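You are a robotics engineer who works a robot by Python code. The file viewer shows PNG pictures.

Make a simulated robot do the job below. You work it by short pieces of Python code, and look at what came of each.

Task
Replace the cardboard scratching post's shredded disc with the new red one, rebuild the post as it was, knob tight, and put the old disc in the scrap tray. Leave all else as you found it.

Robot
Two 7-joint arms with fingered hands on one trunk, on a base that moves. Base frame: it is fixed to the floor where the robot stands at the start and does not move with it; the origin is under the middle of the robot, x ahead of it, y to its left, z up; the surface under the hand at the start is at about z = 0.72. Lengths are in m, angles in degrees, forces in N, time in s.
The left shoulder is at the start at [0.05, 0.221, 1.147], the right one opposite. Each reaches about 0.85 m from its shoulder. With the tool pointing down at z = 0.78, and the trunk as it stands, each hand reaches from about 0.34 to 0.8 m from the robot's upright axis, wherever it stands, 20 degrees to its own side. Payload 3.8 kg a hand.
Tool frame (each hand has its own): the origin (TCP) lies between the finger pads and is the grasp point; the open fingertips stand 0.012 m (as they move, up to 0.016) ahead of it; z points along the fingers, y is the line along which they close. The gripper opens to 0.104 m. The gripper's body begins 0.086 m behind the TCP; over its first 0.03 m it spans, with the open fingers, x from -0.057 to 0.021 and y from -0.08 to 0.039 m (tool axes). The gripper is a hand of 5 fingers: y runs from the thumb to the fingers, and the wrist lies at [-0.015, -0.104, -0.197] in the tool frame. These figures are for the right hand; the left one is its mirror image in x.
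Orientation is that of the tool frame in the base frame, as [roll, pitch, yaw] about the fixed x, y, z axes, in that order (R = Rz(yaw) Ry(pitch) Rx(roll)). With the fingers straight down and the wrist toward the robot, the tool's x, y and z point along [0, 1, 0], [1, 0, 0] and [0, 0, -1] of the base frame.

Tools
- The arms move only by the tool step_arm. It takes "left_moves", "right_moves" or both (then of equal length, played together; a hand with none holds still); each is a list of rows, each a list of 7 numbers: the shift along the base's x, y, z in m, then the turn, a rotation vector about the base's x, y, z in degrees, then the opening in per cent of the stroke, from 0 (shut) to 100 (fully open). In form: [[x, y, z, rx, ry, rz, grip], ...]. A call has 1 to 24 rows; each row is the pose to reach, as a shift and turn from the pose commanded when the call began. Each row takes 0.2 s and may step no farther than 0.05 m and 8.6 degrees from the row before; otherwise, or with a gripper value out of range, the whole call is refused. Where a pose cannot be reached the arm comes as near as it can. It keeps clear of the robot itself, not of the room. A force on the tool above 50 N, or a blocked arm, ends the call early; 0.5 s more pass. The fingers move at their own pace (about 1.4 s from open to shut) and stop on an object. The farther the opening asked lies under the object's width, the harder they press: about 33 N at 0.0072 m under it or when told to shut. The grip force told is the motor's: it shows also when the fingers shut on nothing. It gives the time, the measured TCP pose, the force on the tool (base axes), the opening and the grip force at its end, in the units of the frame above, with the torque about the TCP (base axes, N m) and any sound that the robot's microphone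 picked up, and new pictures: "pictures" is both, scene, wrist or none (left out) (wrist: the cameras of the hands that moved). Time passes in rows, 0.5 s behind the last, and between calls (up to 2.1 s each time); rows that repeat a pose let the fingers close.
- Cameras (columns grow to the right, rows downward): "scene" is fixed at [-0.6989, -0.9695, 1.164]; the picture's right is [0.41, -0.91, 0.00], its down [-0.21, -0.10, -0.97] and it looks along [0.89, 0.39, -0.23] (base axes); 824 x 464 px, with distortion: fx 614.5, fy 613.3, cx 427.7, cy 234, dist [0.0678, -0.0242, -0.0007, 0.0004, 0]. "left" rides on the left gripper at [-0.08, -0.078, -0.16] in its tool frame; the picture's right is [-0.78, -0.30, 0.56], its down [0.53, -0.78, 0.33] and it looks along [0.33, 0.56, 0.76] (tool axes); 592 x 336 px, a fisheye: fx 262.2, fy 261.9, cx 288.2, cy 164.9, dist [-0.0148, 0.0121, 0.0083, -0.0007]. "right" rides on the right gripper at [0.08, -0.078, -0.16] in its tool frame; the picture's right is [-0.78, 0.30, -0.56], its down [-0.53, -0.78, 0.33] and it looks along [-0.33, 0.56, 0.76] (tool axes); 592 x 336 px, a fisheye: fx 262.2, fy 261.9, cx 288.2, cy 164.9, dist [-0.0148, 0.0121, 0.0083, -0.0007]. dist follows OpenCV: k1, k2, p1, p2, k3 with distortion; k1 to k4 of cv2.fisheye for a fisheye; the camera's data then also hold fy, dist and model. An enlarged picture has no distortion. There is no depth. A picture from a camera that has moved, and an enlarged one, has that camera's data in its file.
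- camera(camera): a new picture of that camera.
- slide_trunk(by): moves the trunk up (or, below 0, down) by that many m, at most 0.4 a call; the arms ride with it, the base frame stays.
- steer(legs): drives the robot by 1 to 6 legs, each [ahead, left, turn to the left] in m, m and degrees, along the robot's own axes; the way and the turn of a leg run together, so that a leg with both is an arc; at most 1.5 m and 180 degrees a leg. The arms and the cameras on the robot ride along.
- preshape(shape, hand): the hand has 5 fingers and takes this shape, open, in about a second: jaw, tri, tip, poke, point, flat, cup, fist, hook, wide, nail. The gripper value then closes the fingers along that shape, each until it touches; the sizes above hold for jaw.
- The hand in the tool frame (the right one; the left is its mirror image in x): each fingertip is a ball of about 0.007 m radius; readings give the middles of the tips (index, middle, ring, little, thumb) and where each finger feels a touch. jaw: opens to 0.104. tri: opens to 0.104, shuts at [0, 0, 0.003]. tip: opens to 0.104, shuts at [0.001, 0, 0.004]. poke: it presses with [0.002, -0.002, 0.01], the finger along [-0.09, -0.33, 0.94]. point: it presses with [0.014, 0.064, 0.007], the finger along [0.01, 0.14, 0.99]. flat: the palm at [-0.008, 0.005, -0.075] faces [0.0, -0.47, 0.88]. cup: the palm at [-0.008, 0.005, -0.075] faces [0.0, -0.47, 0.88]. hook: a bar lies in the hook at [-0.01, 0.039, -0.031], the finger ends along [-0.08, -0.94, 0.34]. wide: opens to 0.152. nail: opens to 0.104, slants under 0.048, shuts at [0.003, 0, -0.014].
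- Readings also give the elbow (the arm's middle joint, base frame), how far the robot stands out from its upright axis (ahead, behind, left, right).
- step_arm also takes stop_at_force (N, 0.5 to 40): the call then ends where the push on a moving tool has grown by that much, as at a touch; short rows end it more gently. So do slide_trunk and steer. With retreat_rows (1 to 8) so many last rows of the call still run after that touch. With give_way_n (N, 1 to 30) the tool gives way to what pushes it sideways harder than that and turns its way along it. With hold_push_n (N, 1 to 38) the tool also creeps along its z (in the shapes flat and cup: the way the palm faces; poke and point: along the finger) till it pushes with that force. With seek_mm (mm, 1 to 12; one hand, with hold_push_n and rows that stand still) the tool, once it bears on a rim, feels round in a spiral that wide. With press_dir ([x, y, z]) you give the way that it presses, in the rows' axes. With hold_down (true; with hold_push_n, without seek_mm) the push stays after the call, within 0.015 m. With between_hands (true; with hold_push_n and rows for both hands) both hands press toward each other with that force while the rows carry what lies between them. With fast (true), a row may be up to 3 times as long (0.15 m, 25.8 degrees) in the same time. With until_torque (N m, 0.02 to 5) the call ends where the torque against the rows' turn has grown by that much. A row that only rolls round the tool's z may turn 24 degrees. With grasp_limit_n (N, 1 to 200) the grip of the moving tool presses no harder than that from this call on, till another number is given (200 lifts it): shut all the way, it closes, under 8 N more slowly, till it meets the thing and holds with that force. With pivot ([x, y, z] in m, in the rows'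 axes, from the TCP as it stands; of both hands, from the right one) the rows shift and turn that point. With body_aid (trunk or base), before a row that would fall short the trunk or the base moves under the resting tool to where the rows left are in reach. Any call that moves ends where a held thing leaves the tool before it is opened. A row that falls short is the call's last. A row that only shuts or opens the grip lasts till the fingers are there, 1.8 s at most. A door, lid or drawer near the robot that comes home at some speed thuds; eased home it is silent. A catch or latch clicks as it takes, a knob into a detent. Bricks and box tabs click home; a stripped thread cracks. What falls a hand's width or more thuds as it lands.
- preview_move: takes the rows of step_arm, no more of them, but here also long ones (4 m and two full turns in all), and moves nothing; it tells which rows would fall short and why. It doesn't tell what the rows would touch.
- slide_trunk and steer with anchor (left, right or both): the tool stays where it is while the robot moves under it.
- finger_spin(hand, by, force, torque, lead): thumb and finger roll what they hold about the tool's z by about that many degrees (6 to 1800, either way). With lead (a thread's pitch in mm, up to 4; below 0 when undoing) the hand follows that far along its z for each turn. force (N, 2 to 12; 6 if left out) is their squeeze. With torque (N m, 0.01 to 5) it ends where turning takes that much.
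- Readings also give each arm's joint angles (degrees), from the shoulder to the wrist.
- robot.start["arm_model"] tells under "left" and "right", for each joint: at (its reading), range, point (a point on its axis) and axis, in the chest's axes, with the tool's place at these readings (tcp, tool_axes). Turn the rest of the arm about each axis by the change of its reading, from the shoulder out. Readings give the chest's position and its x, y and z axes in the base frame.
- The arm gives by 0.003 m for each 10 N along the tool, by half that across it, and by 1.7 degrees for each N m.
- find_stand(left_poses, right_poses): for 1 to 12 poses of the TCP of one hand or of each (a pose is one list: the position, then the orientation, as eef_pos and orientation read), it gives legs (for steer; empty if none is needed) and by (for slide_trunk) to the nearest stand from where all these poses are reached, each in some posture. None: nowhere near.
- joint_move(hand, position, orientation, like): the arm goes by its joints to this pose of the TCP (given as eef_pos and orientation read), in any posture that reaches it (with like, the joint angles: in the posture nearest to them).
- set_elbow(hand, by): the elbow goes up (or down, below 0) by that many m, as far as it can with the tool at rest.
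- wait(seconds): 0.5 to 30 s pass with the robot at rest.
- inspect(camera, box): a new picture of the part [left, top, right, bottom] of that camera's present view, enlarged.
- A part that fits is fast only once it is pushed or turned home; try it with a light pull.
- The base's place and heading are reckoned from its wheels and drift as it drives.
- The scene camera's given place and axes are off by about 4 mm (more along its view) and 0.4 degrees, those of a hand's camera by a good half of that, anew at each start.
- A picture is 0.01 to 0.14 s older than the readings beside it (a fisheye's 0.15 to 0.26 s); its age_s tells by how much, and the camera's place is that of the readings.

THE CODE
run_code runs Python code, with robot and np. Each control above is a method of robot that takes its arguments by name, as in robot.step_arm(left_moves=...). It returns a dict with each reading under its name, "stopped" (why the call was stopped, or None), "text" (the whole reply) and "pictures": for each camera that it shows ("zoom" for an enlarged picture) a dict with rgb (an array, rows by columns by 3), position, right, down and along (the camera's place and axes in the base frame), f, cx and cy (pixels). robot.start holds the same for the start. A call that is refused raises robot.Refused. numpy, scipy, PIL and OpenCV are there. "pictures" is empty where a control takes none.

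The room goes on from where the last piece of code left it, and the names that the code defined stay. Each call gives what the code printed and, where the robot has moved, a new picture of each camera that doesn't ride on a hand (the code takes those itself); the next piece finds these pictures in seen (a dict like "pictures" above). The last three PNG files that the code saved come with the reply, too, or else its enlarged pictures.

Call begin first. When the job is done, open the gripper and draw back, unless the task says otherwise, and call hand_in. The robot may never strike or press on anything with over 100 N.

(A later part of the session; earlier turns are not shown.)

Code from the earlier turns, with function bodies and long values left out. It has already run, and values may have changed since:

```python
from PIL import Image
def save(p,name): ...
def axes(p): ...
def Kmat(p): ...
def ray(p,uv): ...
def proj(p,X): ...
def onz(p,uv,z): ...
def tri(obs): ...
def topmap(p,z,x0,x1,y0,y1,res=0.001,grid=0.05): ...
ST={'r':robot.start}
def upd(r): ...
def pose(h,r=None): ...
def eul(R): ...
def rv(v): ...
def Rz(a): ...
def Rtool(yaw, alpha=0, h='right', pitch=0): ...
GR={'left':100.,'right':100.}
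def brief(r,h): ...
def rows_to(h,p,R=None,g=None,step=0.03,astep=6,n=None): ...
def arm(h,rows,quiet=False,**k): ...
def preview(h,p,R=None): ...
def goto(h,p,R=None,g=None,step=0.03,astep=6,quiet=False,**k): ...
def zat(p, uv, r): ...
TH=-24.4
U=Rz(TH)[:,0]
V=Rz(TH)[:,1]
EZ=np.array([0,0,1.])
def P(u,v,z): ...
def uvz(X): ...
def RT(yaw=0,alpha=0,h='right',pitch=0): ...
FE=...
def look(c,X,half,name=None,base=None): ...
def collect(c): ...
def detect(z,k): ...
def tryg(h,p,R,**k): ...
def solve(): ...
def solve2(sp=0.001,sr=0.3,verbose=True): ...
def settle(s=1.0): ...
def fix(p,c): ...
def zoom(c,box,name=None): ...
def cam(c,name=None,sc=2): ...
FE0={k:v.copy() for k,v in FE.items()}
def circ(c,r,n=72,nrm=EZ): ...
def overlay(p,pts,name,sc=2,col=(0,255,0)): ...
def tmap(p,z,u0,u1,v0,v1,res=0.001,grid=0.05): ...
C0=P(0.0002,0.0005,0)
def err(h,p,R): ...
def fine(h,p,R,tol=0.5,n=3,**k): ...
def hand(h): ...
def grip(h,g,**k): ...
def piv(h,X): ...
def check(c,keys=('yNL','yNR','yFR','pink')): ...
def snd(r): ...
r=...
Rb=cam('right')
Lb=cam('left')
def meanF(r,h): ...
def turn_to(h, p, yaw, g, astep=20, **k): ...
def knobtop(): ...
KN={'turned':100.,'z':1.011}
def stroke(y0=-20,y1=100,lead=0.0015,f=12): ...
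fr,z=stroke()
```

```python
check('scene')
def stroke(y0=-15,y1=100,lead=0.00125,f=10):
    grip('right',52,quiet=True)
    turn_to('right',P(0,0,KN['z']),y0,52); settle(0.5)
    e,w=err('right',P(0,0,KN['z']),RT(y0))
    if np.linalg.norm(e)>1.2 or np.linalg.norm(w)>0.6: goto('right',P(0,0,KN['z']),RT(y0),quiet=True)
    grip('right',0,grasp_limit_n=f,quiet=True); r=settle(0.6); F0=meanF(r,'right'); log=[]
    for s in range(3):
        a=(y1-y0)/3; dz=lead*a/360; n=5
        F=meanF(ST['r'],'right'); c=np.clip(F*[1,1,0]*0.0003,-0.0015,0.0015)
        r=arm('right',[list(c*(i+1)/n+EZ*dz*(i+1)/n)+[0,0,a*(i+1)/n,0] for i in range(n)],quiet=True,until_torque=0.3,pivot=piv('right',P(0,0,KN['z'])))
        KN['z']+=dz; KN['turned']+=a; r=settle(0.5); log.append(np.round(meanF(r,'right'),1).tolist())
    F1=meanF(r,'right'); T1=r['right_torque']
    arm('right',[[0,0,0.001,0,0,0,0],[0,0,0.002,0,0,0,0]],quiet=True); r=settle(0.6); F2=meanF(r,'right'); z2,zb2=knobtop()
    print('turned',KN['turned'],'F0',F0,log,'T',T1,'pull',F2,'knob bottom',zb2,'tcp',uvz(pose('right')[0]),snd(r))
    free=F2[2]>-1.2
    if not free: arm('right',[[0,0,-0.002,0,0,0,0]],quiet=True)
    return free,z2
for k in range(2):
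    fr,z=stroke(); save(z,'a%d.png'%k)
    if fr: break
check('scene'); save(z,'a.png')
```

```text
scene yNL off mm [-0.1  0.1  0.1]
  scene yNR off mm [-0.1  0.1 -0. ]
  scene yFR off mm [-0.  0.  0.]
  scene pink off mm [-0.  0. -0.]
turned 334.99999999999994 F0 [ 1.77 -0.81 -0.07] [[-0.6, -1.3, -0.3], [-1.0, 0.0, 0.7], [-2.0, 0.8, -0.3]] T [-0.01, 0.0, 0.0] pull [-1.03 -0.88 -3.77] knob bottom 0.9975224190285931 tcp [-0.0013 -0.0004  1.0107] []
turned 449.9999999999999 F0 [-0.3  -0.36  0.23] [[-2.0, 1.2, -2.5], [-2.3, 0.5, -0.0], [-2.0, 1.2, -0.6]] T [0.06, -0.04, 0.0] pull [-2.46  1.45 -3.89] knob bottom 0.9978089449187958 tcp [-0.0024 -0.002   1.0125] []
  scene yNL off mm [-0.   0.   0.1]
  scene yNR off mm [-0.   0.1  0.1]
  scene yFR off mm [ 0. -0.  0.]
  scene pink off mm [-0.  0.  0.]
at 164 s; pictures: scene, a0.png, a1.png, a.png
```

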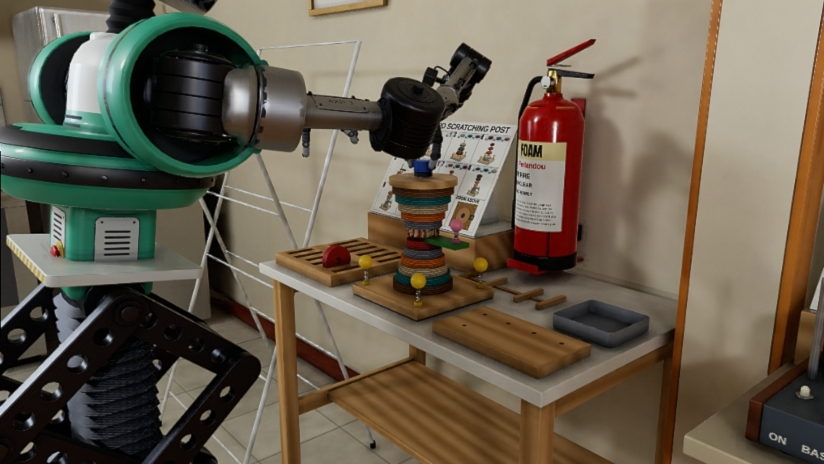

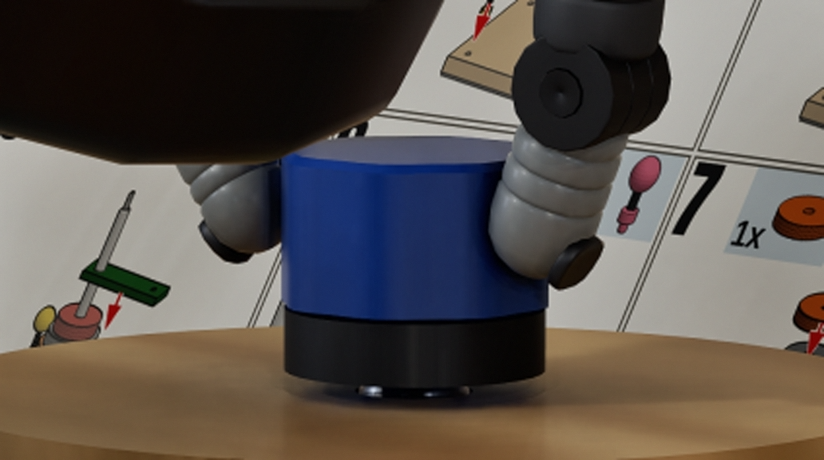

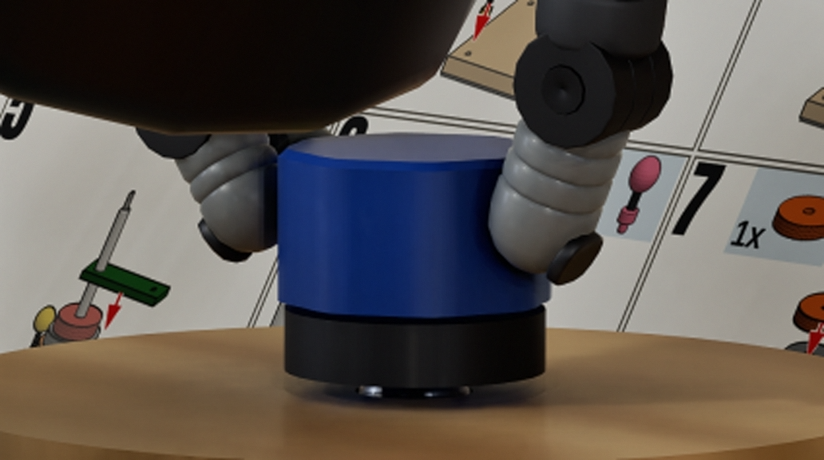

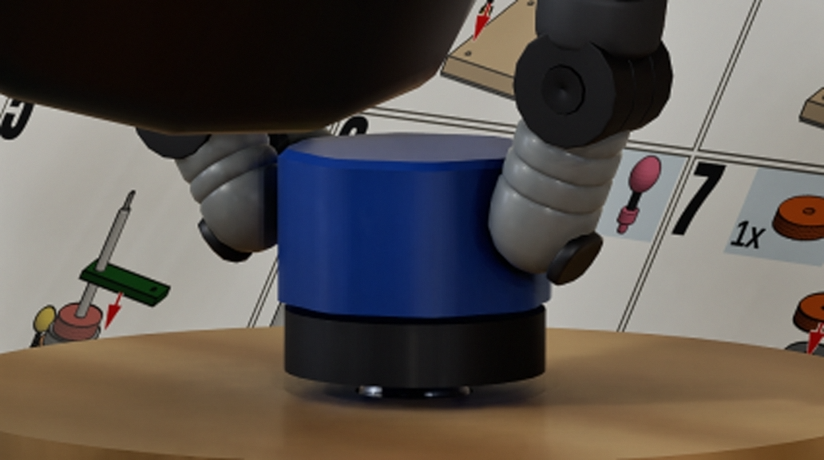

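```python
import time
t0=time.time()
for k in range(8):
    fr,z=stroke()
    if fr or time.time()-t0>200: break
print(fr,time.time()-t0)
check('scene'); save(z,'a.png')
```

```text
turned 564.9999999999999 F0 [ 0.96 -0.7   0.04] [[-0.6, -0.2, -0.6], [1.3, 1.2, -0.5], [-1.7, -1.0, -0.3]] T [0.0, -0.02, -0.02] pull [-2.47 -0.22 -2.35] knob bottom 0.9982386775845304 tcp [-0.001   0.0001  1.0123] []
turned 680.0 F0 [-0.12 -1.12  0.12] [[-2.4, 0.6, -0.2], [-0.8, -2.0, -0.5], [0.9, 1.1, -0.1]] T [-0.01, -0.02, -0.02] pull [-0.18  0.41 -2.97] knob bottom 0.9986683428612717 tcp [-0.0017  0.0003  1.0141] []
turned 795.0000000000001 F0 [ 0.46 -0.49  0.04] [[-0.3, 0.2, 0.2], [-0.9, 0.7, 0.7], [-1.8, 1.4, 0.8]] T [-0.03, 0.03, -0.05] pull [-2.04  2.86 -2.42] knob bottom 0.9989547489488205 tcp [ 0.0003 -0.0004  1.0144] []
turned 910.0000000000002 F0 [-0.57  0.72 -0.34] [[-0.6, -0.1, 0.6], [1.2, 1.4, 0.6], [0.7, 0.6, 1.0]] T [0.0, -0.01, -0.02] pull [-1.18  1.03 -3.39] knob bottom 0.9993843019467925 tcp [-0.0001 -0.0016  1.0155] []
False 232.71326637268066
  scene yNL off mm [-0.  0.  0.]
  scene yNR off mm [-0.1  0.1  0. ]
  scene yFR off mm [-0.  0.  0.]
  scene pink off mm [ 0. -0.  0.]
at 220 s; pictures: scene, a.png
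```

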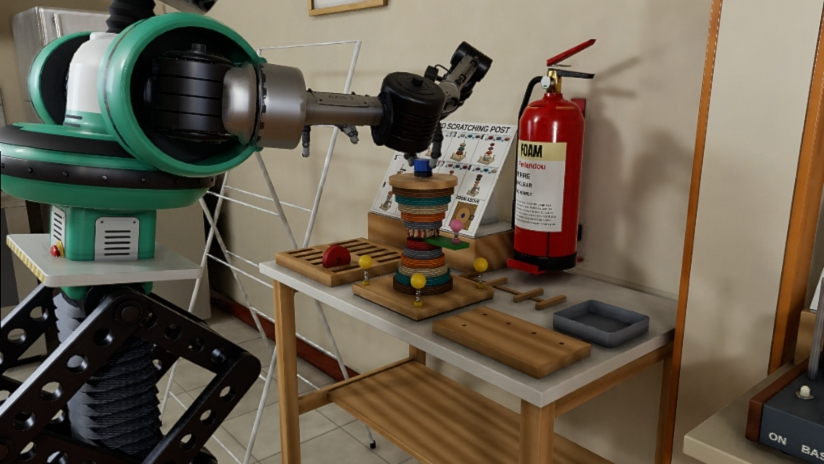

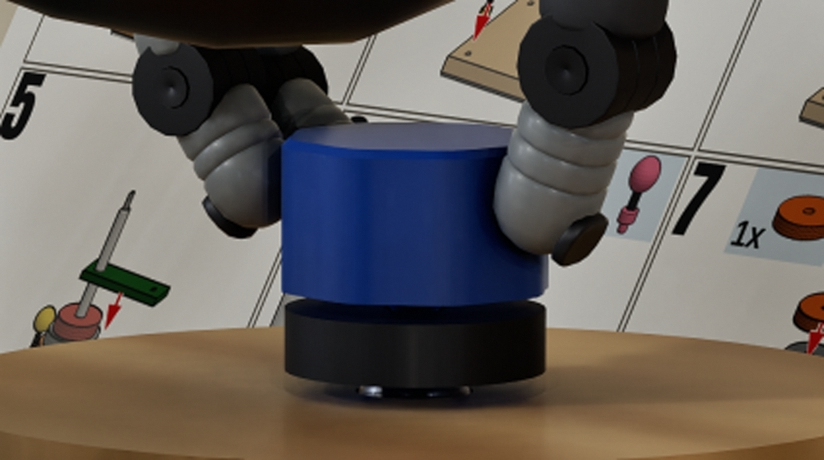

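```python
t0=time.time()
for k in range(8):
    fr,z=stroke()
    if fr or time.time()-t0>330: break
print(fr, time.time()-t0)
check('scene'); save(z,'a.png')
```

```text
turned 1025.0000000000002 F0 [-0.14 -0.07  0.03] [[-1.3, 0.6, 0.3], [-0.2, -0.2, 1.1], [-1.3, 0.7, 0.5]] T [0.0, 0.05, -0.03] pull [-2.96  0.49 -2.41] knob bottom 0.9998137875992215 tcp [-0.0013 -0.0005  1.0152] []
turned 1140.0 F0 [ 0.57 -0.41 -0.17] [[-1.1, -0.3, -0.3], [-0.0, -1.8, 0.2], [1.3, 0.8, 0.1]] T [-0.02, 0.01, 0.01] pull [-0.38  0.86 -2.14] knob bottom 1.000243205922391 tcp [-0.0005  0.0005  1.0138] []
turned 1254.9999999999998 F0 [-0.15 -0.54 -0.06] [[-1.1, 0.1, -0.3], [-2.1, 1.4, 0.6], [-0.3, 0.3, 0.7]] T [0.01, -0.01, -0.05] pull [-2.15  0.89 -3.67] knob bottom 1.0005294474074002 tcp [-0.0006  0.      1.0141] []
turned 1369.9999999999995 F0 [ 1.56 -0.2   0.21] [[-1.8, 1.8, 0.4], [-2.5, 2.4, 0.2], [-1.1, -0.0, 1.1]] T [0.01, -0.01, -0.02] pull [-0.75 -0.11 -0.72] knob bottom 1.001101840646063 tcp [-0.0013 -0.001   1.0151] []
True 182.98901462554932
  scene yNL off mm [0. 0. 0.]
  scene yNR off mm [-0.   0.1  0. ]
  scene yFR off mm [ 0. -0.  0.]
  scene pink off mm [0.  0.  0.2]
at 276 s; pictures: scene, a.png
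```

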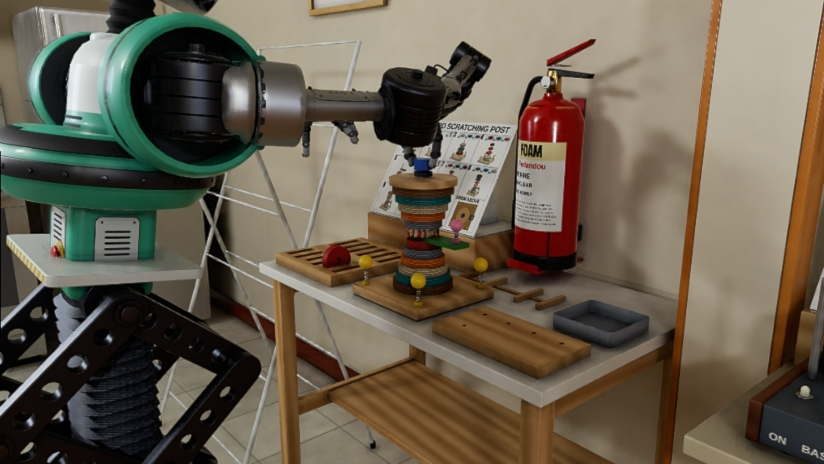

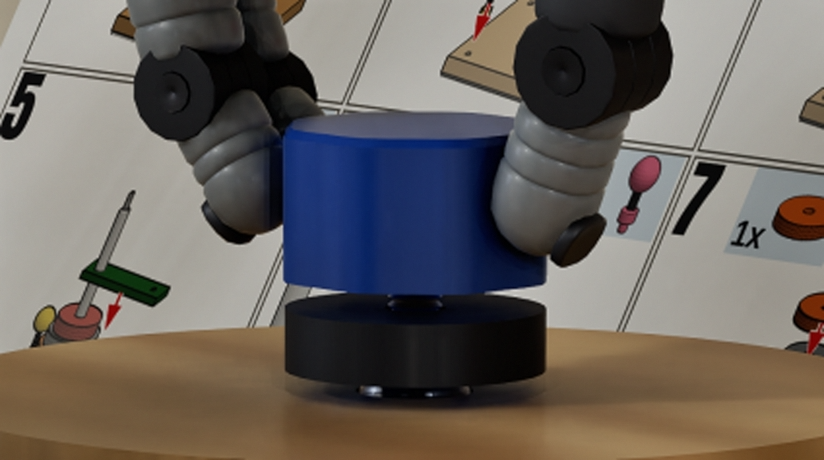

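```python
r=arm('right',[[0,0,0.001,0,0,0,0],[0,0,0.002,0,0,0,0]],stop_at_force=4); r=settle(0.6); print(meanF(r,'right')); z,zb=knobtop(); print(zb); save(z,'a.png')
```

```text
right t 277.2 stop: stopped in row 2 (right hand): the force on the tool changed by as much as was asked; the commanded pose now lies on the row's line, as far along as the tool got p [0.4678, -0.4368, 1.0149] o [179.9, 0.0, 165.5] F [-1.3, -0.1, -1.4] T [0.04, -0.01, -0.01] w 0.0309 ff 10.1
    right_touch: [[0.0062, 0.0166, 0.0043], [-0.0073, 0.0178, 0.0056], -, -, [-0.0002, -0.0202, 0.0028]] | right joints allow a turn about the tool's z of: [190.0, -20.0] | stopped in row 2 (right hand): the force on the tool changed by as much as was asked; the commanded pose now lies on the row's line, as far along as the tool got
[-1.01  0.54 -2.94]
1.001101840646063
at 278 s; pictures: scene, a.png
```

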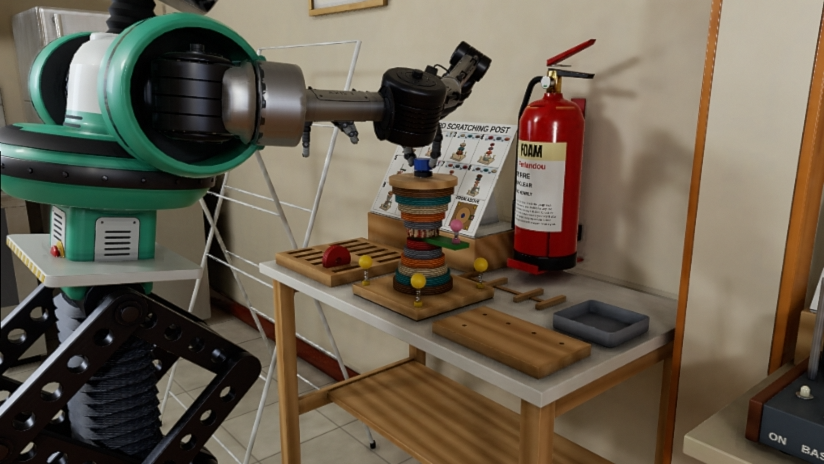

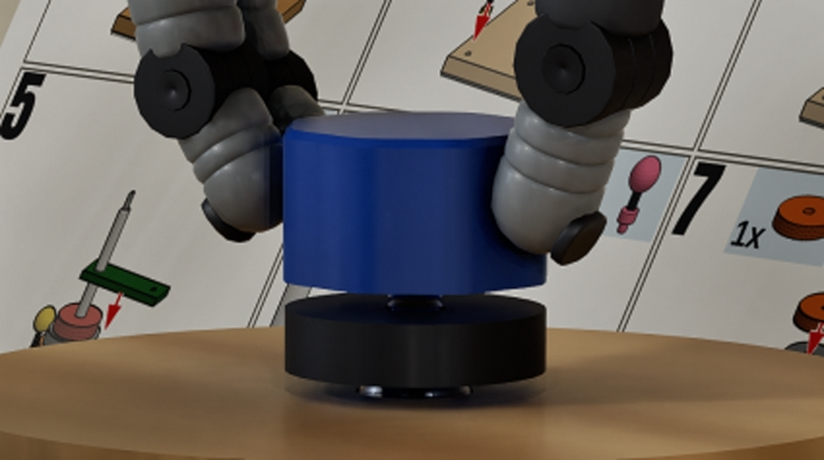

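```python
arm('right',[[0,0,-0.0025,0,0,0,0]],quiet=True)
def undo(n,tmax=400):
    t0=time.time()
    for k in range(n):
        fr,z=stroke()
        if fr:
            arm('right',[[0,0,0.001,0,0,0,0],[0,0,0.002,0,0,0,0]],quiet=True); r=settle(0.6); F=meanF(r,'right'); z,zb=knobtop(); print('  second pull',F,zb)
            if F[2]>-1.3: return True,z
            arm('right',[[0,0,-0.004,0,0,0,0]],quiet=True)
        if time.time()-t0>tmax: break
    return False,z
fr,z=undo(9); print(fr)
check('scene'); save(z,'a.png')
```

```text
turned 1484.9999999999993 F0 [ 1.   -0.47  0.38] [[-0.6, -0.2, -0.0], [-0.7, 0.1, 0.4], [-0.3, -0.4, 1.0]] T [0.01, 0.02, 0.02] pull [-0.5   0.31 -0.31] knob bottom 1.0031042753081196 tcp [-0.0012  0.0007  1.0176] []
  second pull [ 0.11 -0.52 -0.25] 1.0055338356689156
True
  scene yNL off mm [0.  0.  0.1]
  scene yNR off mm [-0.  0.  0.]
  scene yFR off mm [ 0. -0.  0.]
  scene pink off mm [ 0.  -0.   0.1]
at 292 s; pictures: scene, a.png
```

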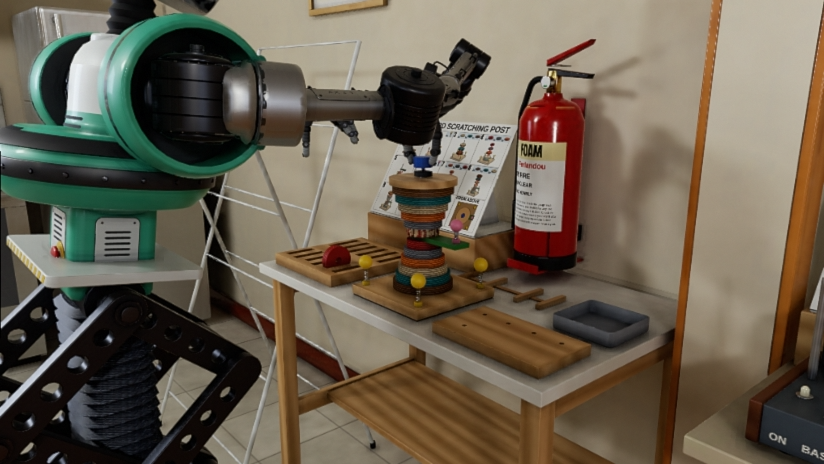

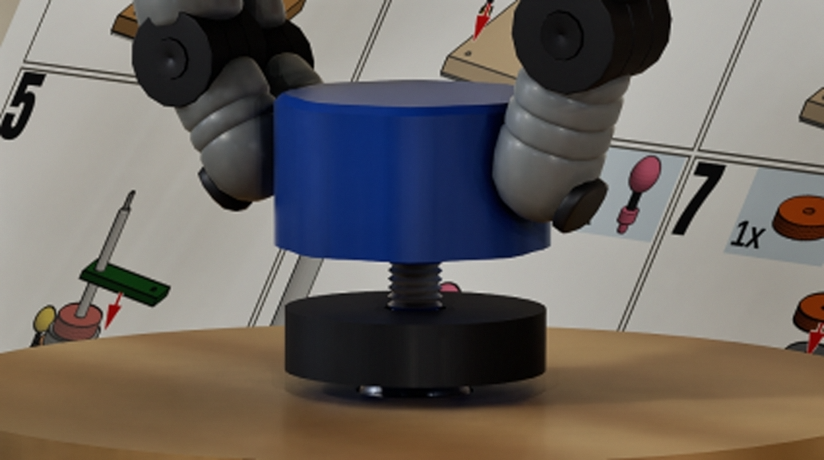

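```python
print('tcp at free',uvz(pose('right')[0]))
r=arm('right',[[0,0,0.004*(i+1),0,0,0,0] for i in range(8)],stop_at_force=4); settle()
z=zoom('scene',[395,135,451,185],'a.png'); print(uvz(pose('right')[0]))
Lb=cam('left'); look('left',P(0,0,1.01),40,'b.png',Lb); Rb=cam('right'); look('right',P(0,0,1.03),70,'c.png',Rb);
ZK=z
```

```text
tcp at free [-0.0002  0.0007  1.0189]
right t 294.5 stop: None p [0.466, -0.4357, 1.0524] o [-179.9, 0.0, 165.6] F [0.5, -0.4, 0.0] T [0.03, 0.02, 0.0] w 0.0303 ff 7.6
    right_touch: [[0.0064, 0.0171, 0.004], [-0.007, 0.0164, 0.005], -, -, [-0.0007, -0.0205, 0.0032]] | right joints allow a turn about the tool's z of: [190.0, -20.0]
[-0.0022  0.0002  1.0521]
at 296 s; pictures: scene, a.png, b.png, c.png
```

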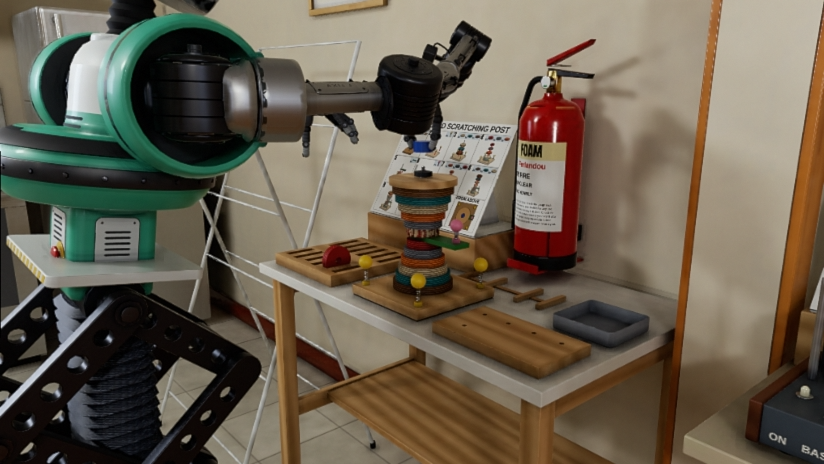

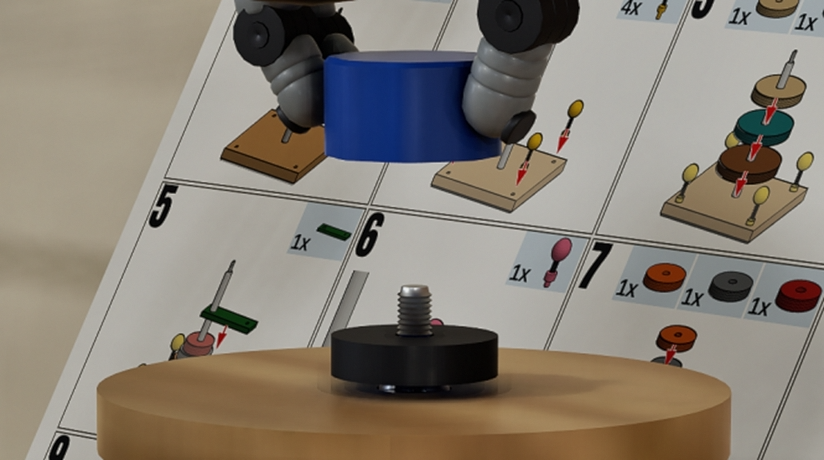

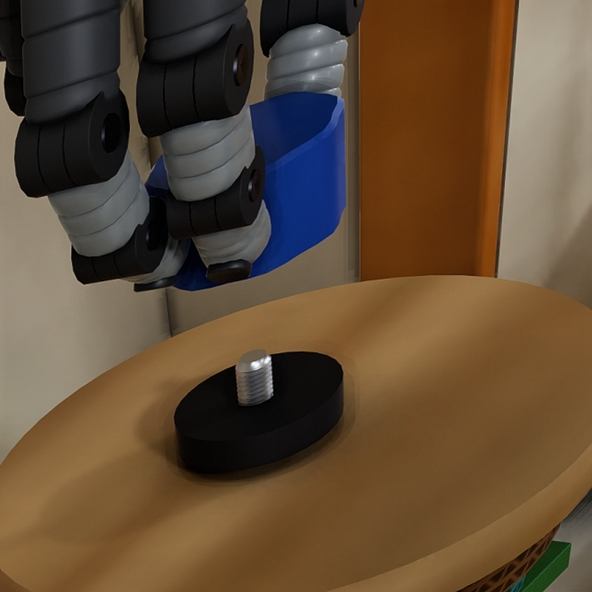

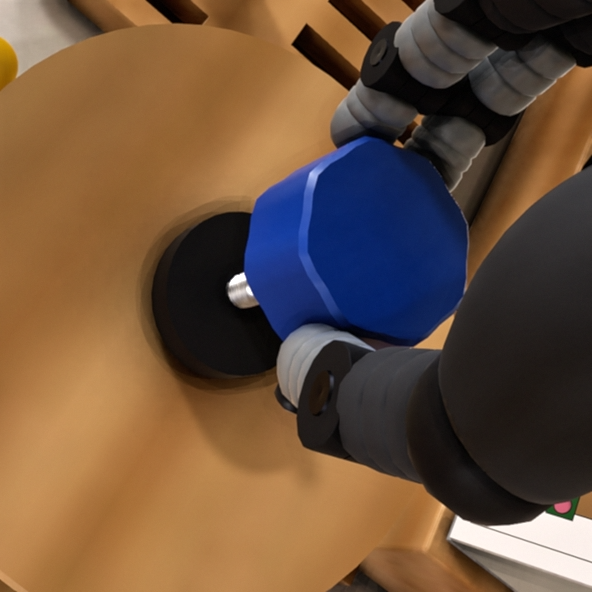

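```python
print('stud tip',tri([(ZK,(414,286))]+[(look('left',P(0,0,1.01),40,None,Lb),(254,357))]))
def go(h,p,R=None,**k):
    t=preview(h,p,R)['text']
    if 'every row is in reach' not in t: raise RuntimeError(t[:600])
    k.setdefault('quiet',True)
    r=goto(h,p,R,**k)
    if r['stopped']: raise RuntimeError('stopped '+str(r['stopped']))
    return r
def down(h,d,f=3,step=0.002,**k):
    n=int(min(24,max(1,np.ceil(d/step))))
    return arm(h,[[0,0,-d*(i+1)/n,0,0,0,GR[h]] for i in range(n)],stop_at_force=f,**k)
def up(h,d,f=None,step=0.008,**k):
    n=int(min(24,max(1,np.ceil(d/step))))
    if f: k['stop_at_force']=f
    return arm(h,[[0,0,d*(i+1)/n,0,0,0,GR[h]] for i in range(n)],**k)
KSPOT=(-0.085,-0.375); WSPOT=(-0.02,-0.365)
grip('right',0,grasp_limit_n=12,quiet=True)
go('right',P(-0.03,-0.12,1.06),RT(40))
go('right',P(*KSPOT,0.95),RT(0))
go('right',P(*KSPOT,0.775),RT(0)); settle(0.6)
print(err('right',P(*KSPOT,0.775),RT(0)))
r=down('right',0.026); hand('right')
z=look('scene',P(*KSPOT,0.76),30,'a.png')
```

```text
stud tip (array([ 0.4675, -0.4369,  1.0073]), [0.0005926113297965351, 0.0005926113297963855])
(array([-1.5461, -0.0664, -1.3   ]), array([ 0.0086, -0.2234, -0.0998]))
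right t 306.4 stop: stopped in row 13 (right hand): the force on the tool changed by as much as was asked; the commanded pose now lies on the row's line, as far along as the tool got p [0.2362, -0.7438, 0.756] o [-179.9, 0.1, 65.6] F [0.9, 0.9, 0.2] T [-0.01, 0.0, 0.0] w 0.0314 ff 11.6
    right_touch: [[0.007, 0.0172, 0.0035], [-0.007, 0.0181, 0.004], -, -, [0.0004, -0.0207, 0.0024]] | right joints allow a turn about the tool's z of: [160.0, -10.0] | stopped in row 13 (right hand): the force on the tool changed by as much as was asked; the commanded pose now lies on the row's line, as far along as the tool got
right tcp [-0.0845 -0.3753  0.756 ] w 0.0314 ff 11.6
 tips uvz [[-0.0638, -0.3669, 0.7525], [-0.0626, -0.3842, 0.7518], [-0.0878, -0.4002, 0.8222], [-0.0908, -0.4119, 0.8269], [-0.1108, -0.3759, 0.7521]]
  ['right_touch: [[0.007, 0.0172, 0.0035], [-0.007, 0.0181, 0.004], -, -, [0.0004, -0.0207, 0.0024]]']
at 306 s; pictures: scene, a.png
```

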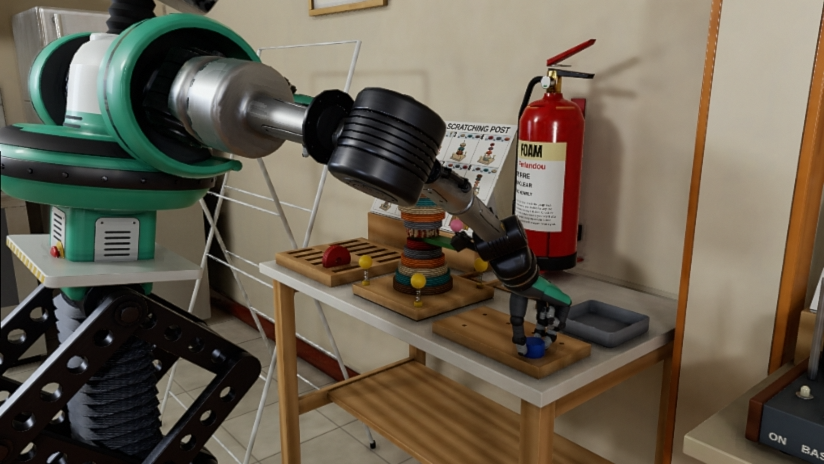

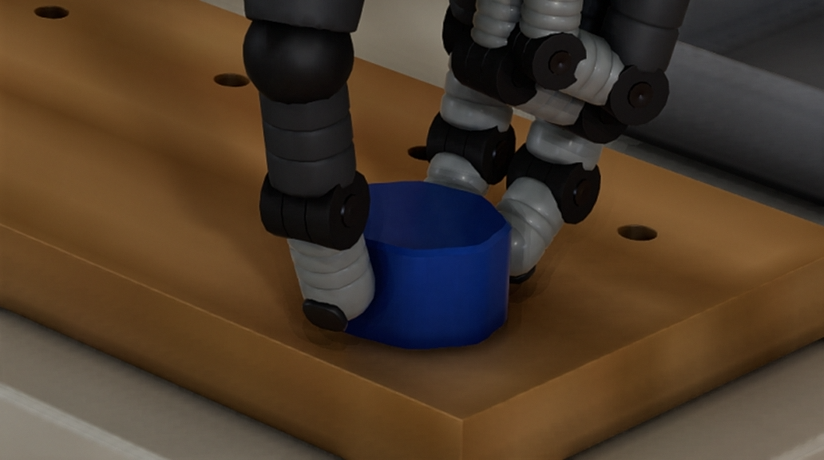

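```python
grip('right',52,quiet=True); up('right',0.04,quiet=True)
go('right',P(*KSPOT,1.04),RT(10))
go('right',P(0,-0.05,1.06),RT(45))
go('right',P(0,0,1.025),RT(70)); fine('right',P(0,0,1.025),RT(70),tol=1.0,n=2)
r=down('right',0.034,f=2.5); settle(0.6); hand('right'); print(meanF(ST['r'],'right'))
zoom('scene',[395,145,451,195],'a.png'); Rb=cam('right'); look('right',P(0,0,0.99),70,'b.png',Rb);
```

```text
fine err [-0.   0.1  0.9] [-0.07  0.21 -0.1 ]
right t 321.6 stop: stopped in row 17 (right hand): the force on the tool changed by as much as was asked; the commanded pose now lies on the row's line, as far along as the tool got p [0.467, -0.4356, 0.9945] o [179.9, 0.1, 135.7] F [0.2, -0.4, 1.5] T [-0.03, 0.06, 0.03] w 0.0545 ff 0.1
    right_touch: [-, -, -, -, [0.0037, -0.04, 0.0118]] | right joints allow a turn about the tool's z of: [170.0, -50.0] | stopped in row 17 (right hand): the force on the tool changed by as much as was asked; the commanded pose now lies on the row's line, as far along as the tool got
right tcp [-0.0015  0.0008  0.9943] w 0.053 ff 0.0
 tips uvz [[0.0014, 0.0356, 0.9907], [0.0192, 0.0296, 0.9905], [0.0196, -0.0146, 1.0502], [0.0288, -0.0205, 1.0566], [-0.0123, -0.0307, 0.9924]]
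  ['right_touch: [-, [-0.0132, 0.0335, 0.0121], -, -, -]']
[-0.01  0.11  0.6 ]
at 322 s; pictures: scene, a.png, b.png
```

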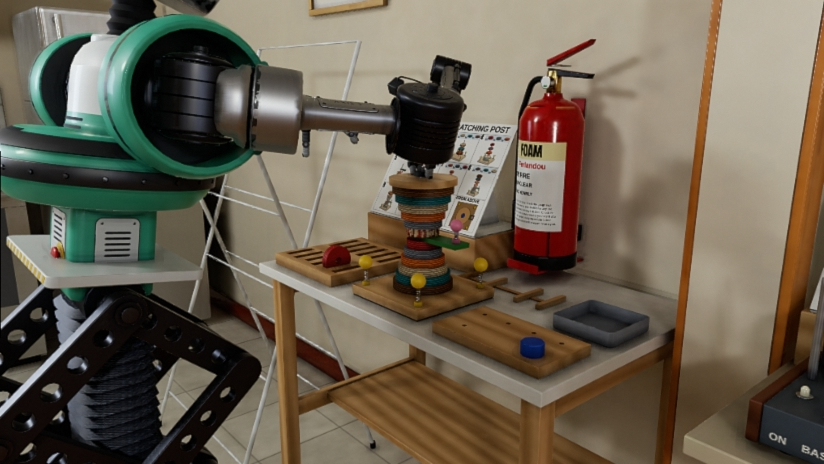

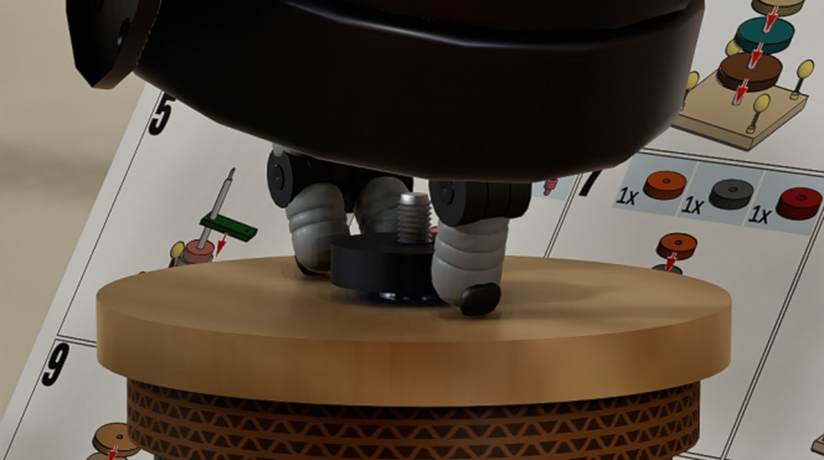

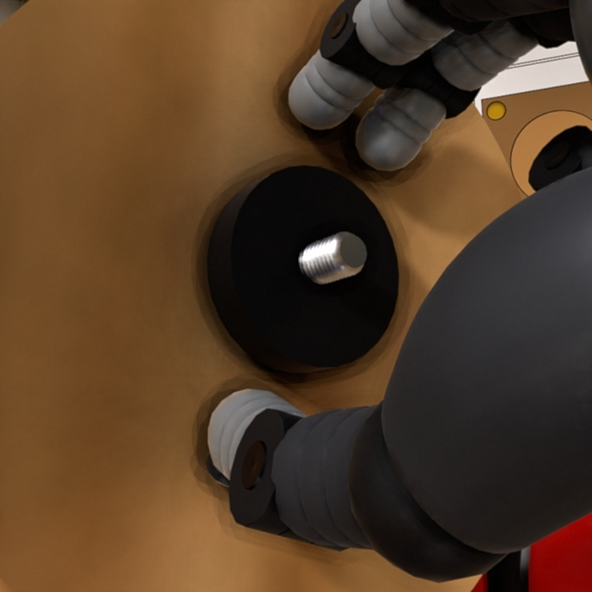

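```python
def tipsW(h):
    p,R=pose(h); return p+np.array(ST['r'][h+'_fingertips'])@R.T
def tipcircs(z,h,idx=(0,1,4)):
    T=tipsW(h); return [circ(T[i],0.007,36,(T[i]-z['position'])/np.linalg.norm(T[i]-z['position'])) for i in idx]
z=zoom('scene',[405,155,441,190]); overlay(z,tipcircs(z,'right')+[circ(P(0,0,0.986),0.071)],'a.png',1)
Rb=cam('right'); z=look('right',P(0,0,0.99),60,None,Rb); overlay(z,tipcircs(z,'right')+[circ(P(0,0,0.9965),0.0185),circ(P(0,0,1.0073),0.003,12)],'b.png',2)
Lb=cam('left'); z=look('left',P(0,0,1.0),30,None,Lb); overlay(z,tipcircs(z,'right')+[circ(P(0,0,0.9965),0.0185),circ(P(0,0,1.0073),0.003,12)],'c.png',2)
```

```text
at 322 s; pictures: a.png, b.png, c.png
```

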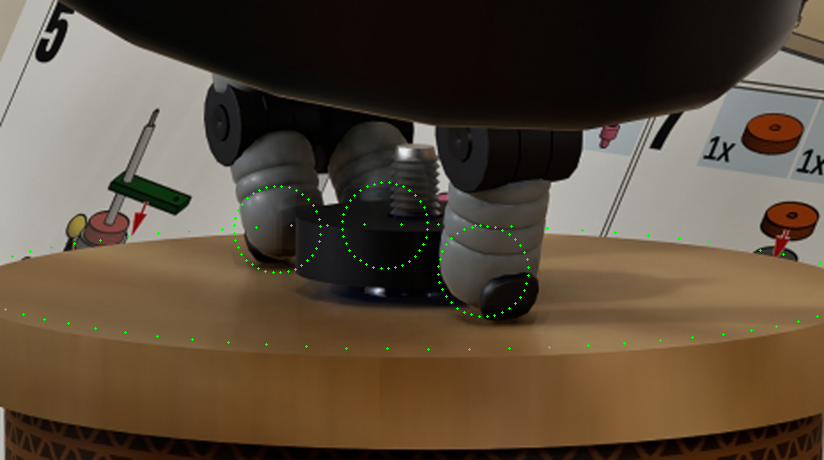

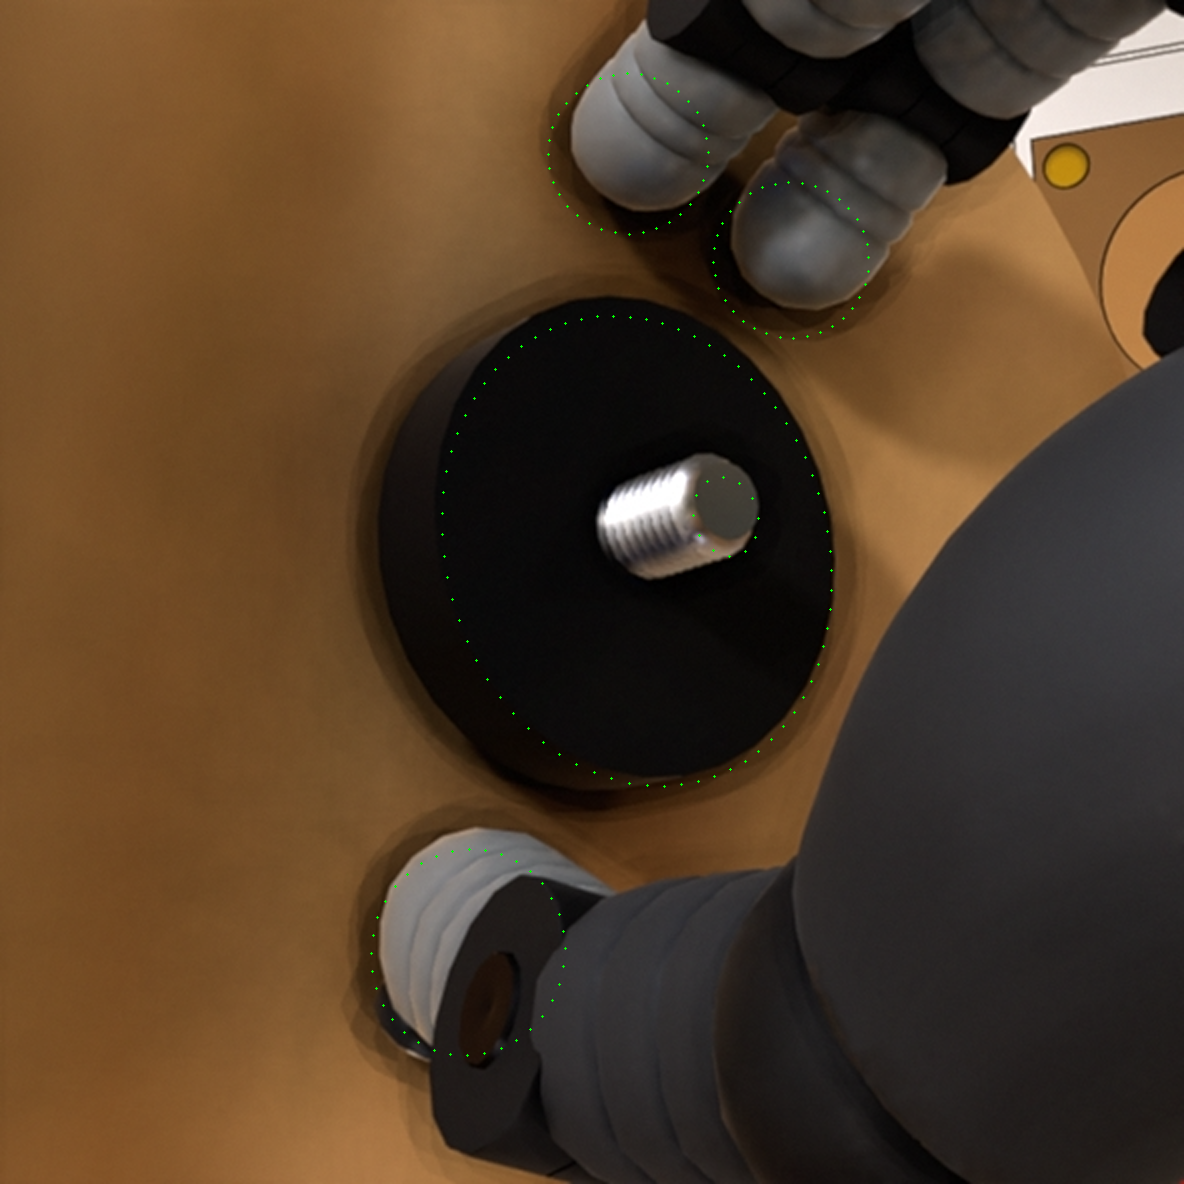

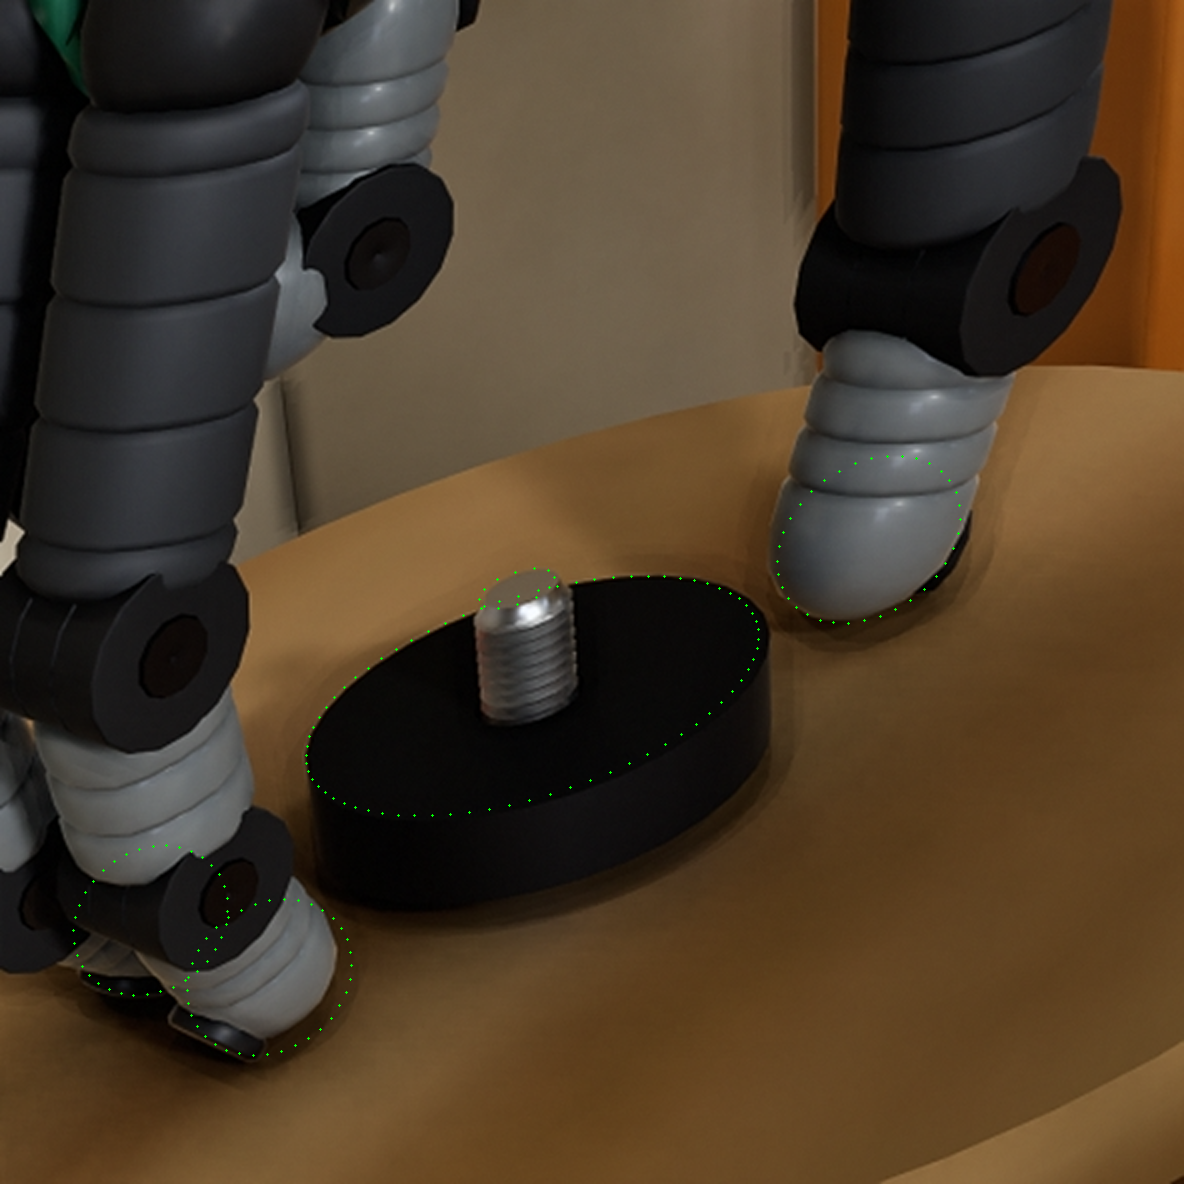

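```python
arm('right',[[0.0008*U[0],0.0008*U[1],0.0015,0,0,0,52]],quiet=True); settle(0.5)
grip('right',0,grasp_limit_n=8,quiet=True); settle(1.0); brief(ST['r'],'right'); hand('right')
WZ=pose('right')[0][2]
r=up('right',0.024,f=4,step=0.003); settle(0.8)
zoom('scene',[395,140,451,190],'a.png'); Rb=cam('right'); look('right',P(0,0,1.01),70,'b.png',Rb); look('left',P(0,0,1.0),30,'c.png',Lb);
```

```text
right t 326.1 stop: None p [0.4684, -0.4361, 0.9954] o [179.8, 0.1, 135.7] F [-0.1, -0.2, -0.3] T [-0.02, 0.03, 0.01] w 0.0299 ff 8.3
    left_mean force: [0.04, -0.04, 0.08] | right_mean force: [0.15, 0.11, 0.02] | right_touch: [[0.006, 0.0168, 0.0036], [-0.0075, 0.0165, 0.0037], -, -, [0.0003, -0.0196, 0.0032]]
right tcp [-0.0001  0.0008  0.9954] w 0.0299 ff 8.3
 tips uvz [[-0.0007, 0.0251, 0.9914], [0.0157, 0.0189, 0.9909], [0.0214, -0.0129, 1.0598], [0.0323, -0.0174, 1.0653], [-0.0085, -0.0236, 0.9918]]
  ['right_touch: [[0.006, 0.0168, 0.0036], [-0.0075, 0.0165, 0.0037], -, -, [0.0003, -0.0196, 0.0032]]']
right t 328.1 stop: None p [0.4682, -0.4347, 1.0214] o [179.8, 0.1, 135.7] F [0.4, -0.5, -0.4] T [-0.01, -0.01, -0.01] w 0.0298 ff 7.7
    right_touch: [[0.0059, 0.0174, 0.0047], [-0.0068, 0.0172, 0.0035], -, -, [0.0007, -0.0186, 0.0023]] | right joints allow a turn about the tool's z of: [160.0, -50.0]
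at 329 s; pictures: scene, a.png, b.png, c.png
```

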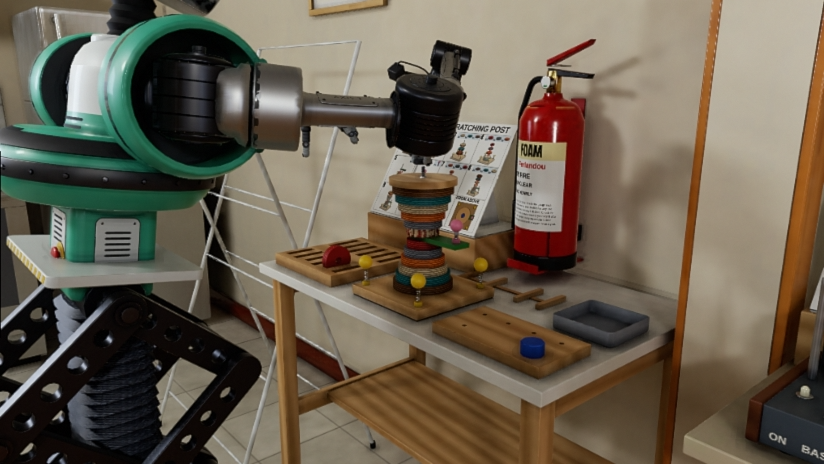

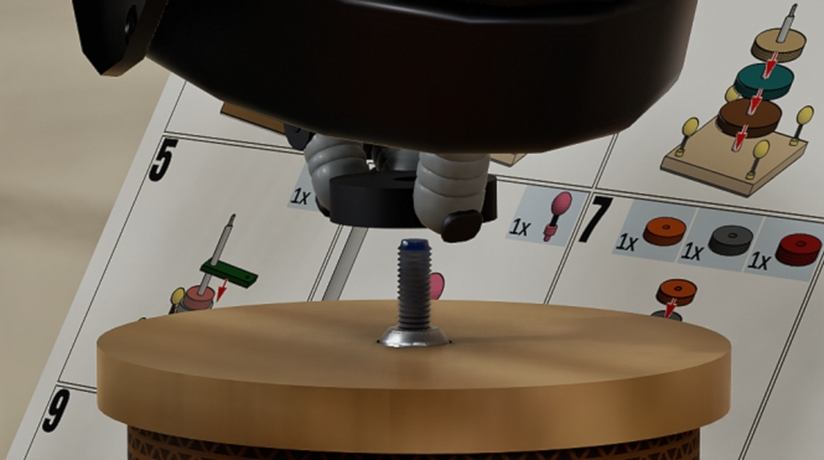

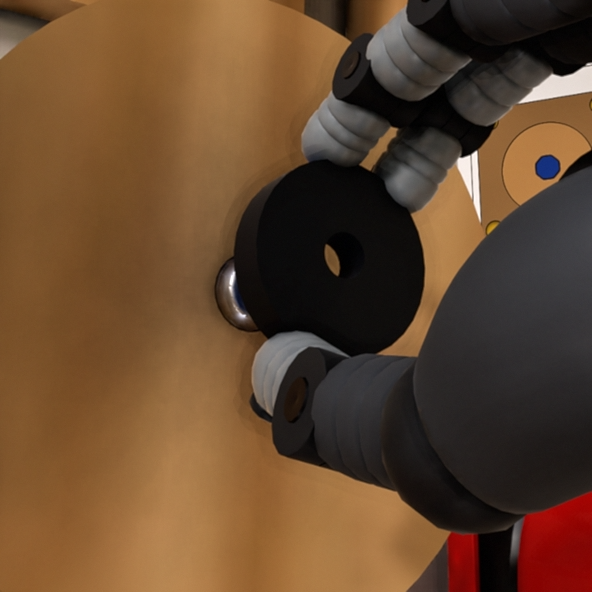

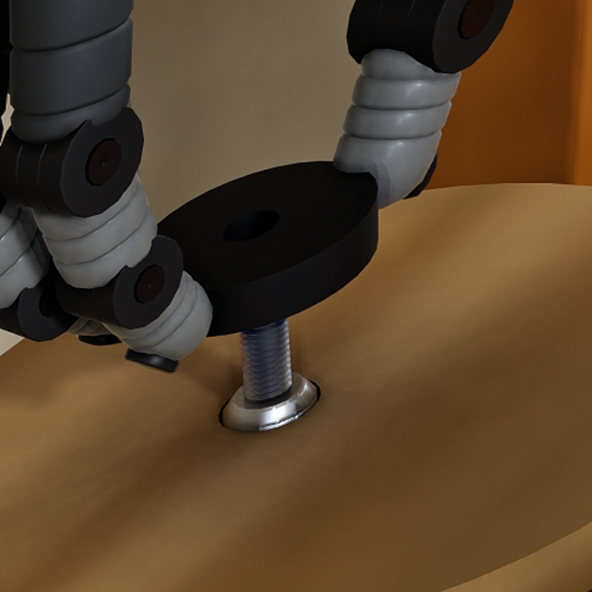

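```python
WSPOT=(-0.015,-0.368)
up('right',0.03,quiet=True)
go('right',P(-0.03,-0.15,1.05),RT(25))
go('right',P(*WSPOT,0.92),RT(-15))
go('right',P(*WSPOT,0.775),RT(-15)); settle(0.6)
print(err('right',P(*WSPOT,0.775),RT(-15)))
r=down('right',0.030,f=2.5); hand('right')
z=look('scene',P(*WSPOT,0.76),25,'a.png'); look('right',P(*WSPOT,0.75),70,'b.png');
```

```text
(array([-0.6065, -0.209 , -1.5   ]), array([-0.3314, -0.2453,  0.0997]))
right t 340.7 stop: stopped in row 14 (right hand): the force on the tool changed by as much as was asked; the commanded pose now lies on the row's line, as far along as the tool got p [0.3046, -0.7678, 0.7521] o [-179.6, -0.1, 50.5] F [-0.9, -0.3, 0.3] T [0.0, 0.0, 0.04] w 0.0304 ff 7.8
    right_touch: [[0.0073, 0.0155, 0.004], [-0.0089, 0.0173, 0.0054], -, -, [0.0002, -0.0207, 0.0038]] | right joints allow a turn about the tool's z of: [110.0, -20.0] | stopped in row 14 (right hand): the force on the tool changed by as much as was asked; the commanded pose now lies on the row's line, as far along as the tool got
right tcp [-0.0123 -0.3689  0.7521] w 0.0304 ff 7.8
 tips uvz [[0.0105, -0.3661, 0.7482], [0.0056, -0.3839, 0.748], [-0.0222, -0.393, 0.8184], [-0.0274, -0.4031, 0.8235], [-0.0373, -0.3626, 0.7488]]
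  ['right_touch: [[0.0073, 0.0155, 0.004], [-0.0089, 0.0173, 0.0054], -, -, [0.0002, -0.0207, 0.0038]]']
at 341 s; pictures: scene, a.png, b.png
```

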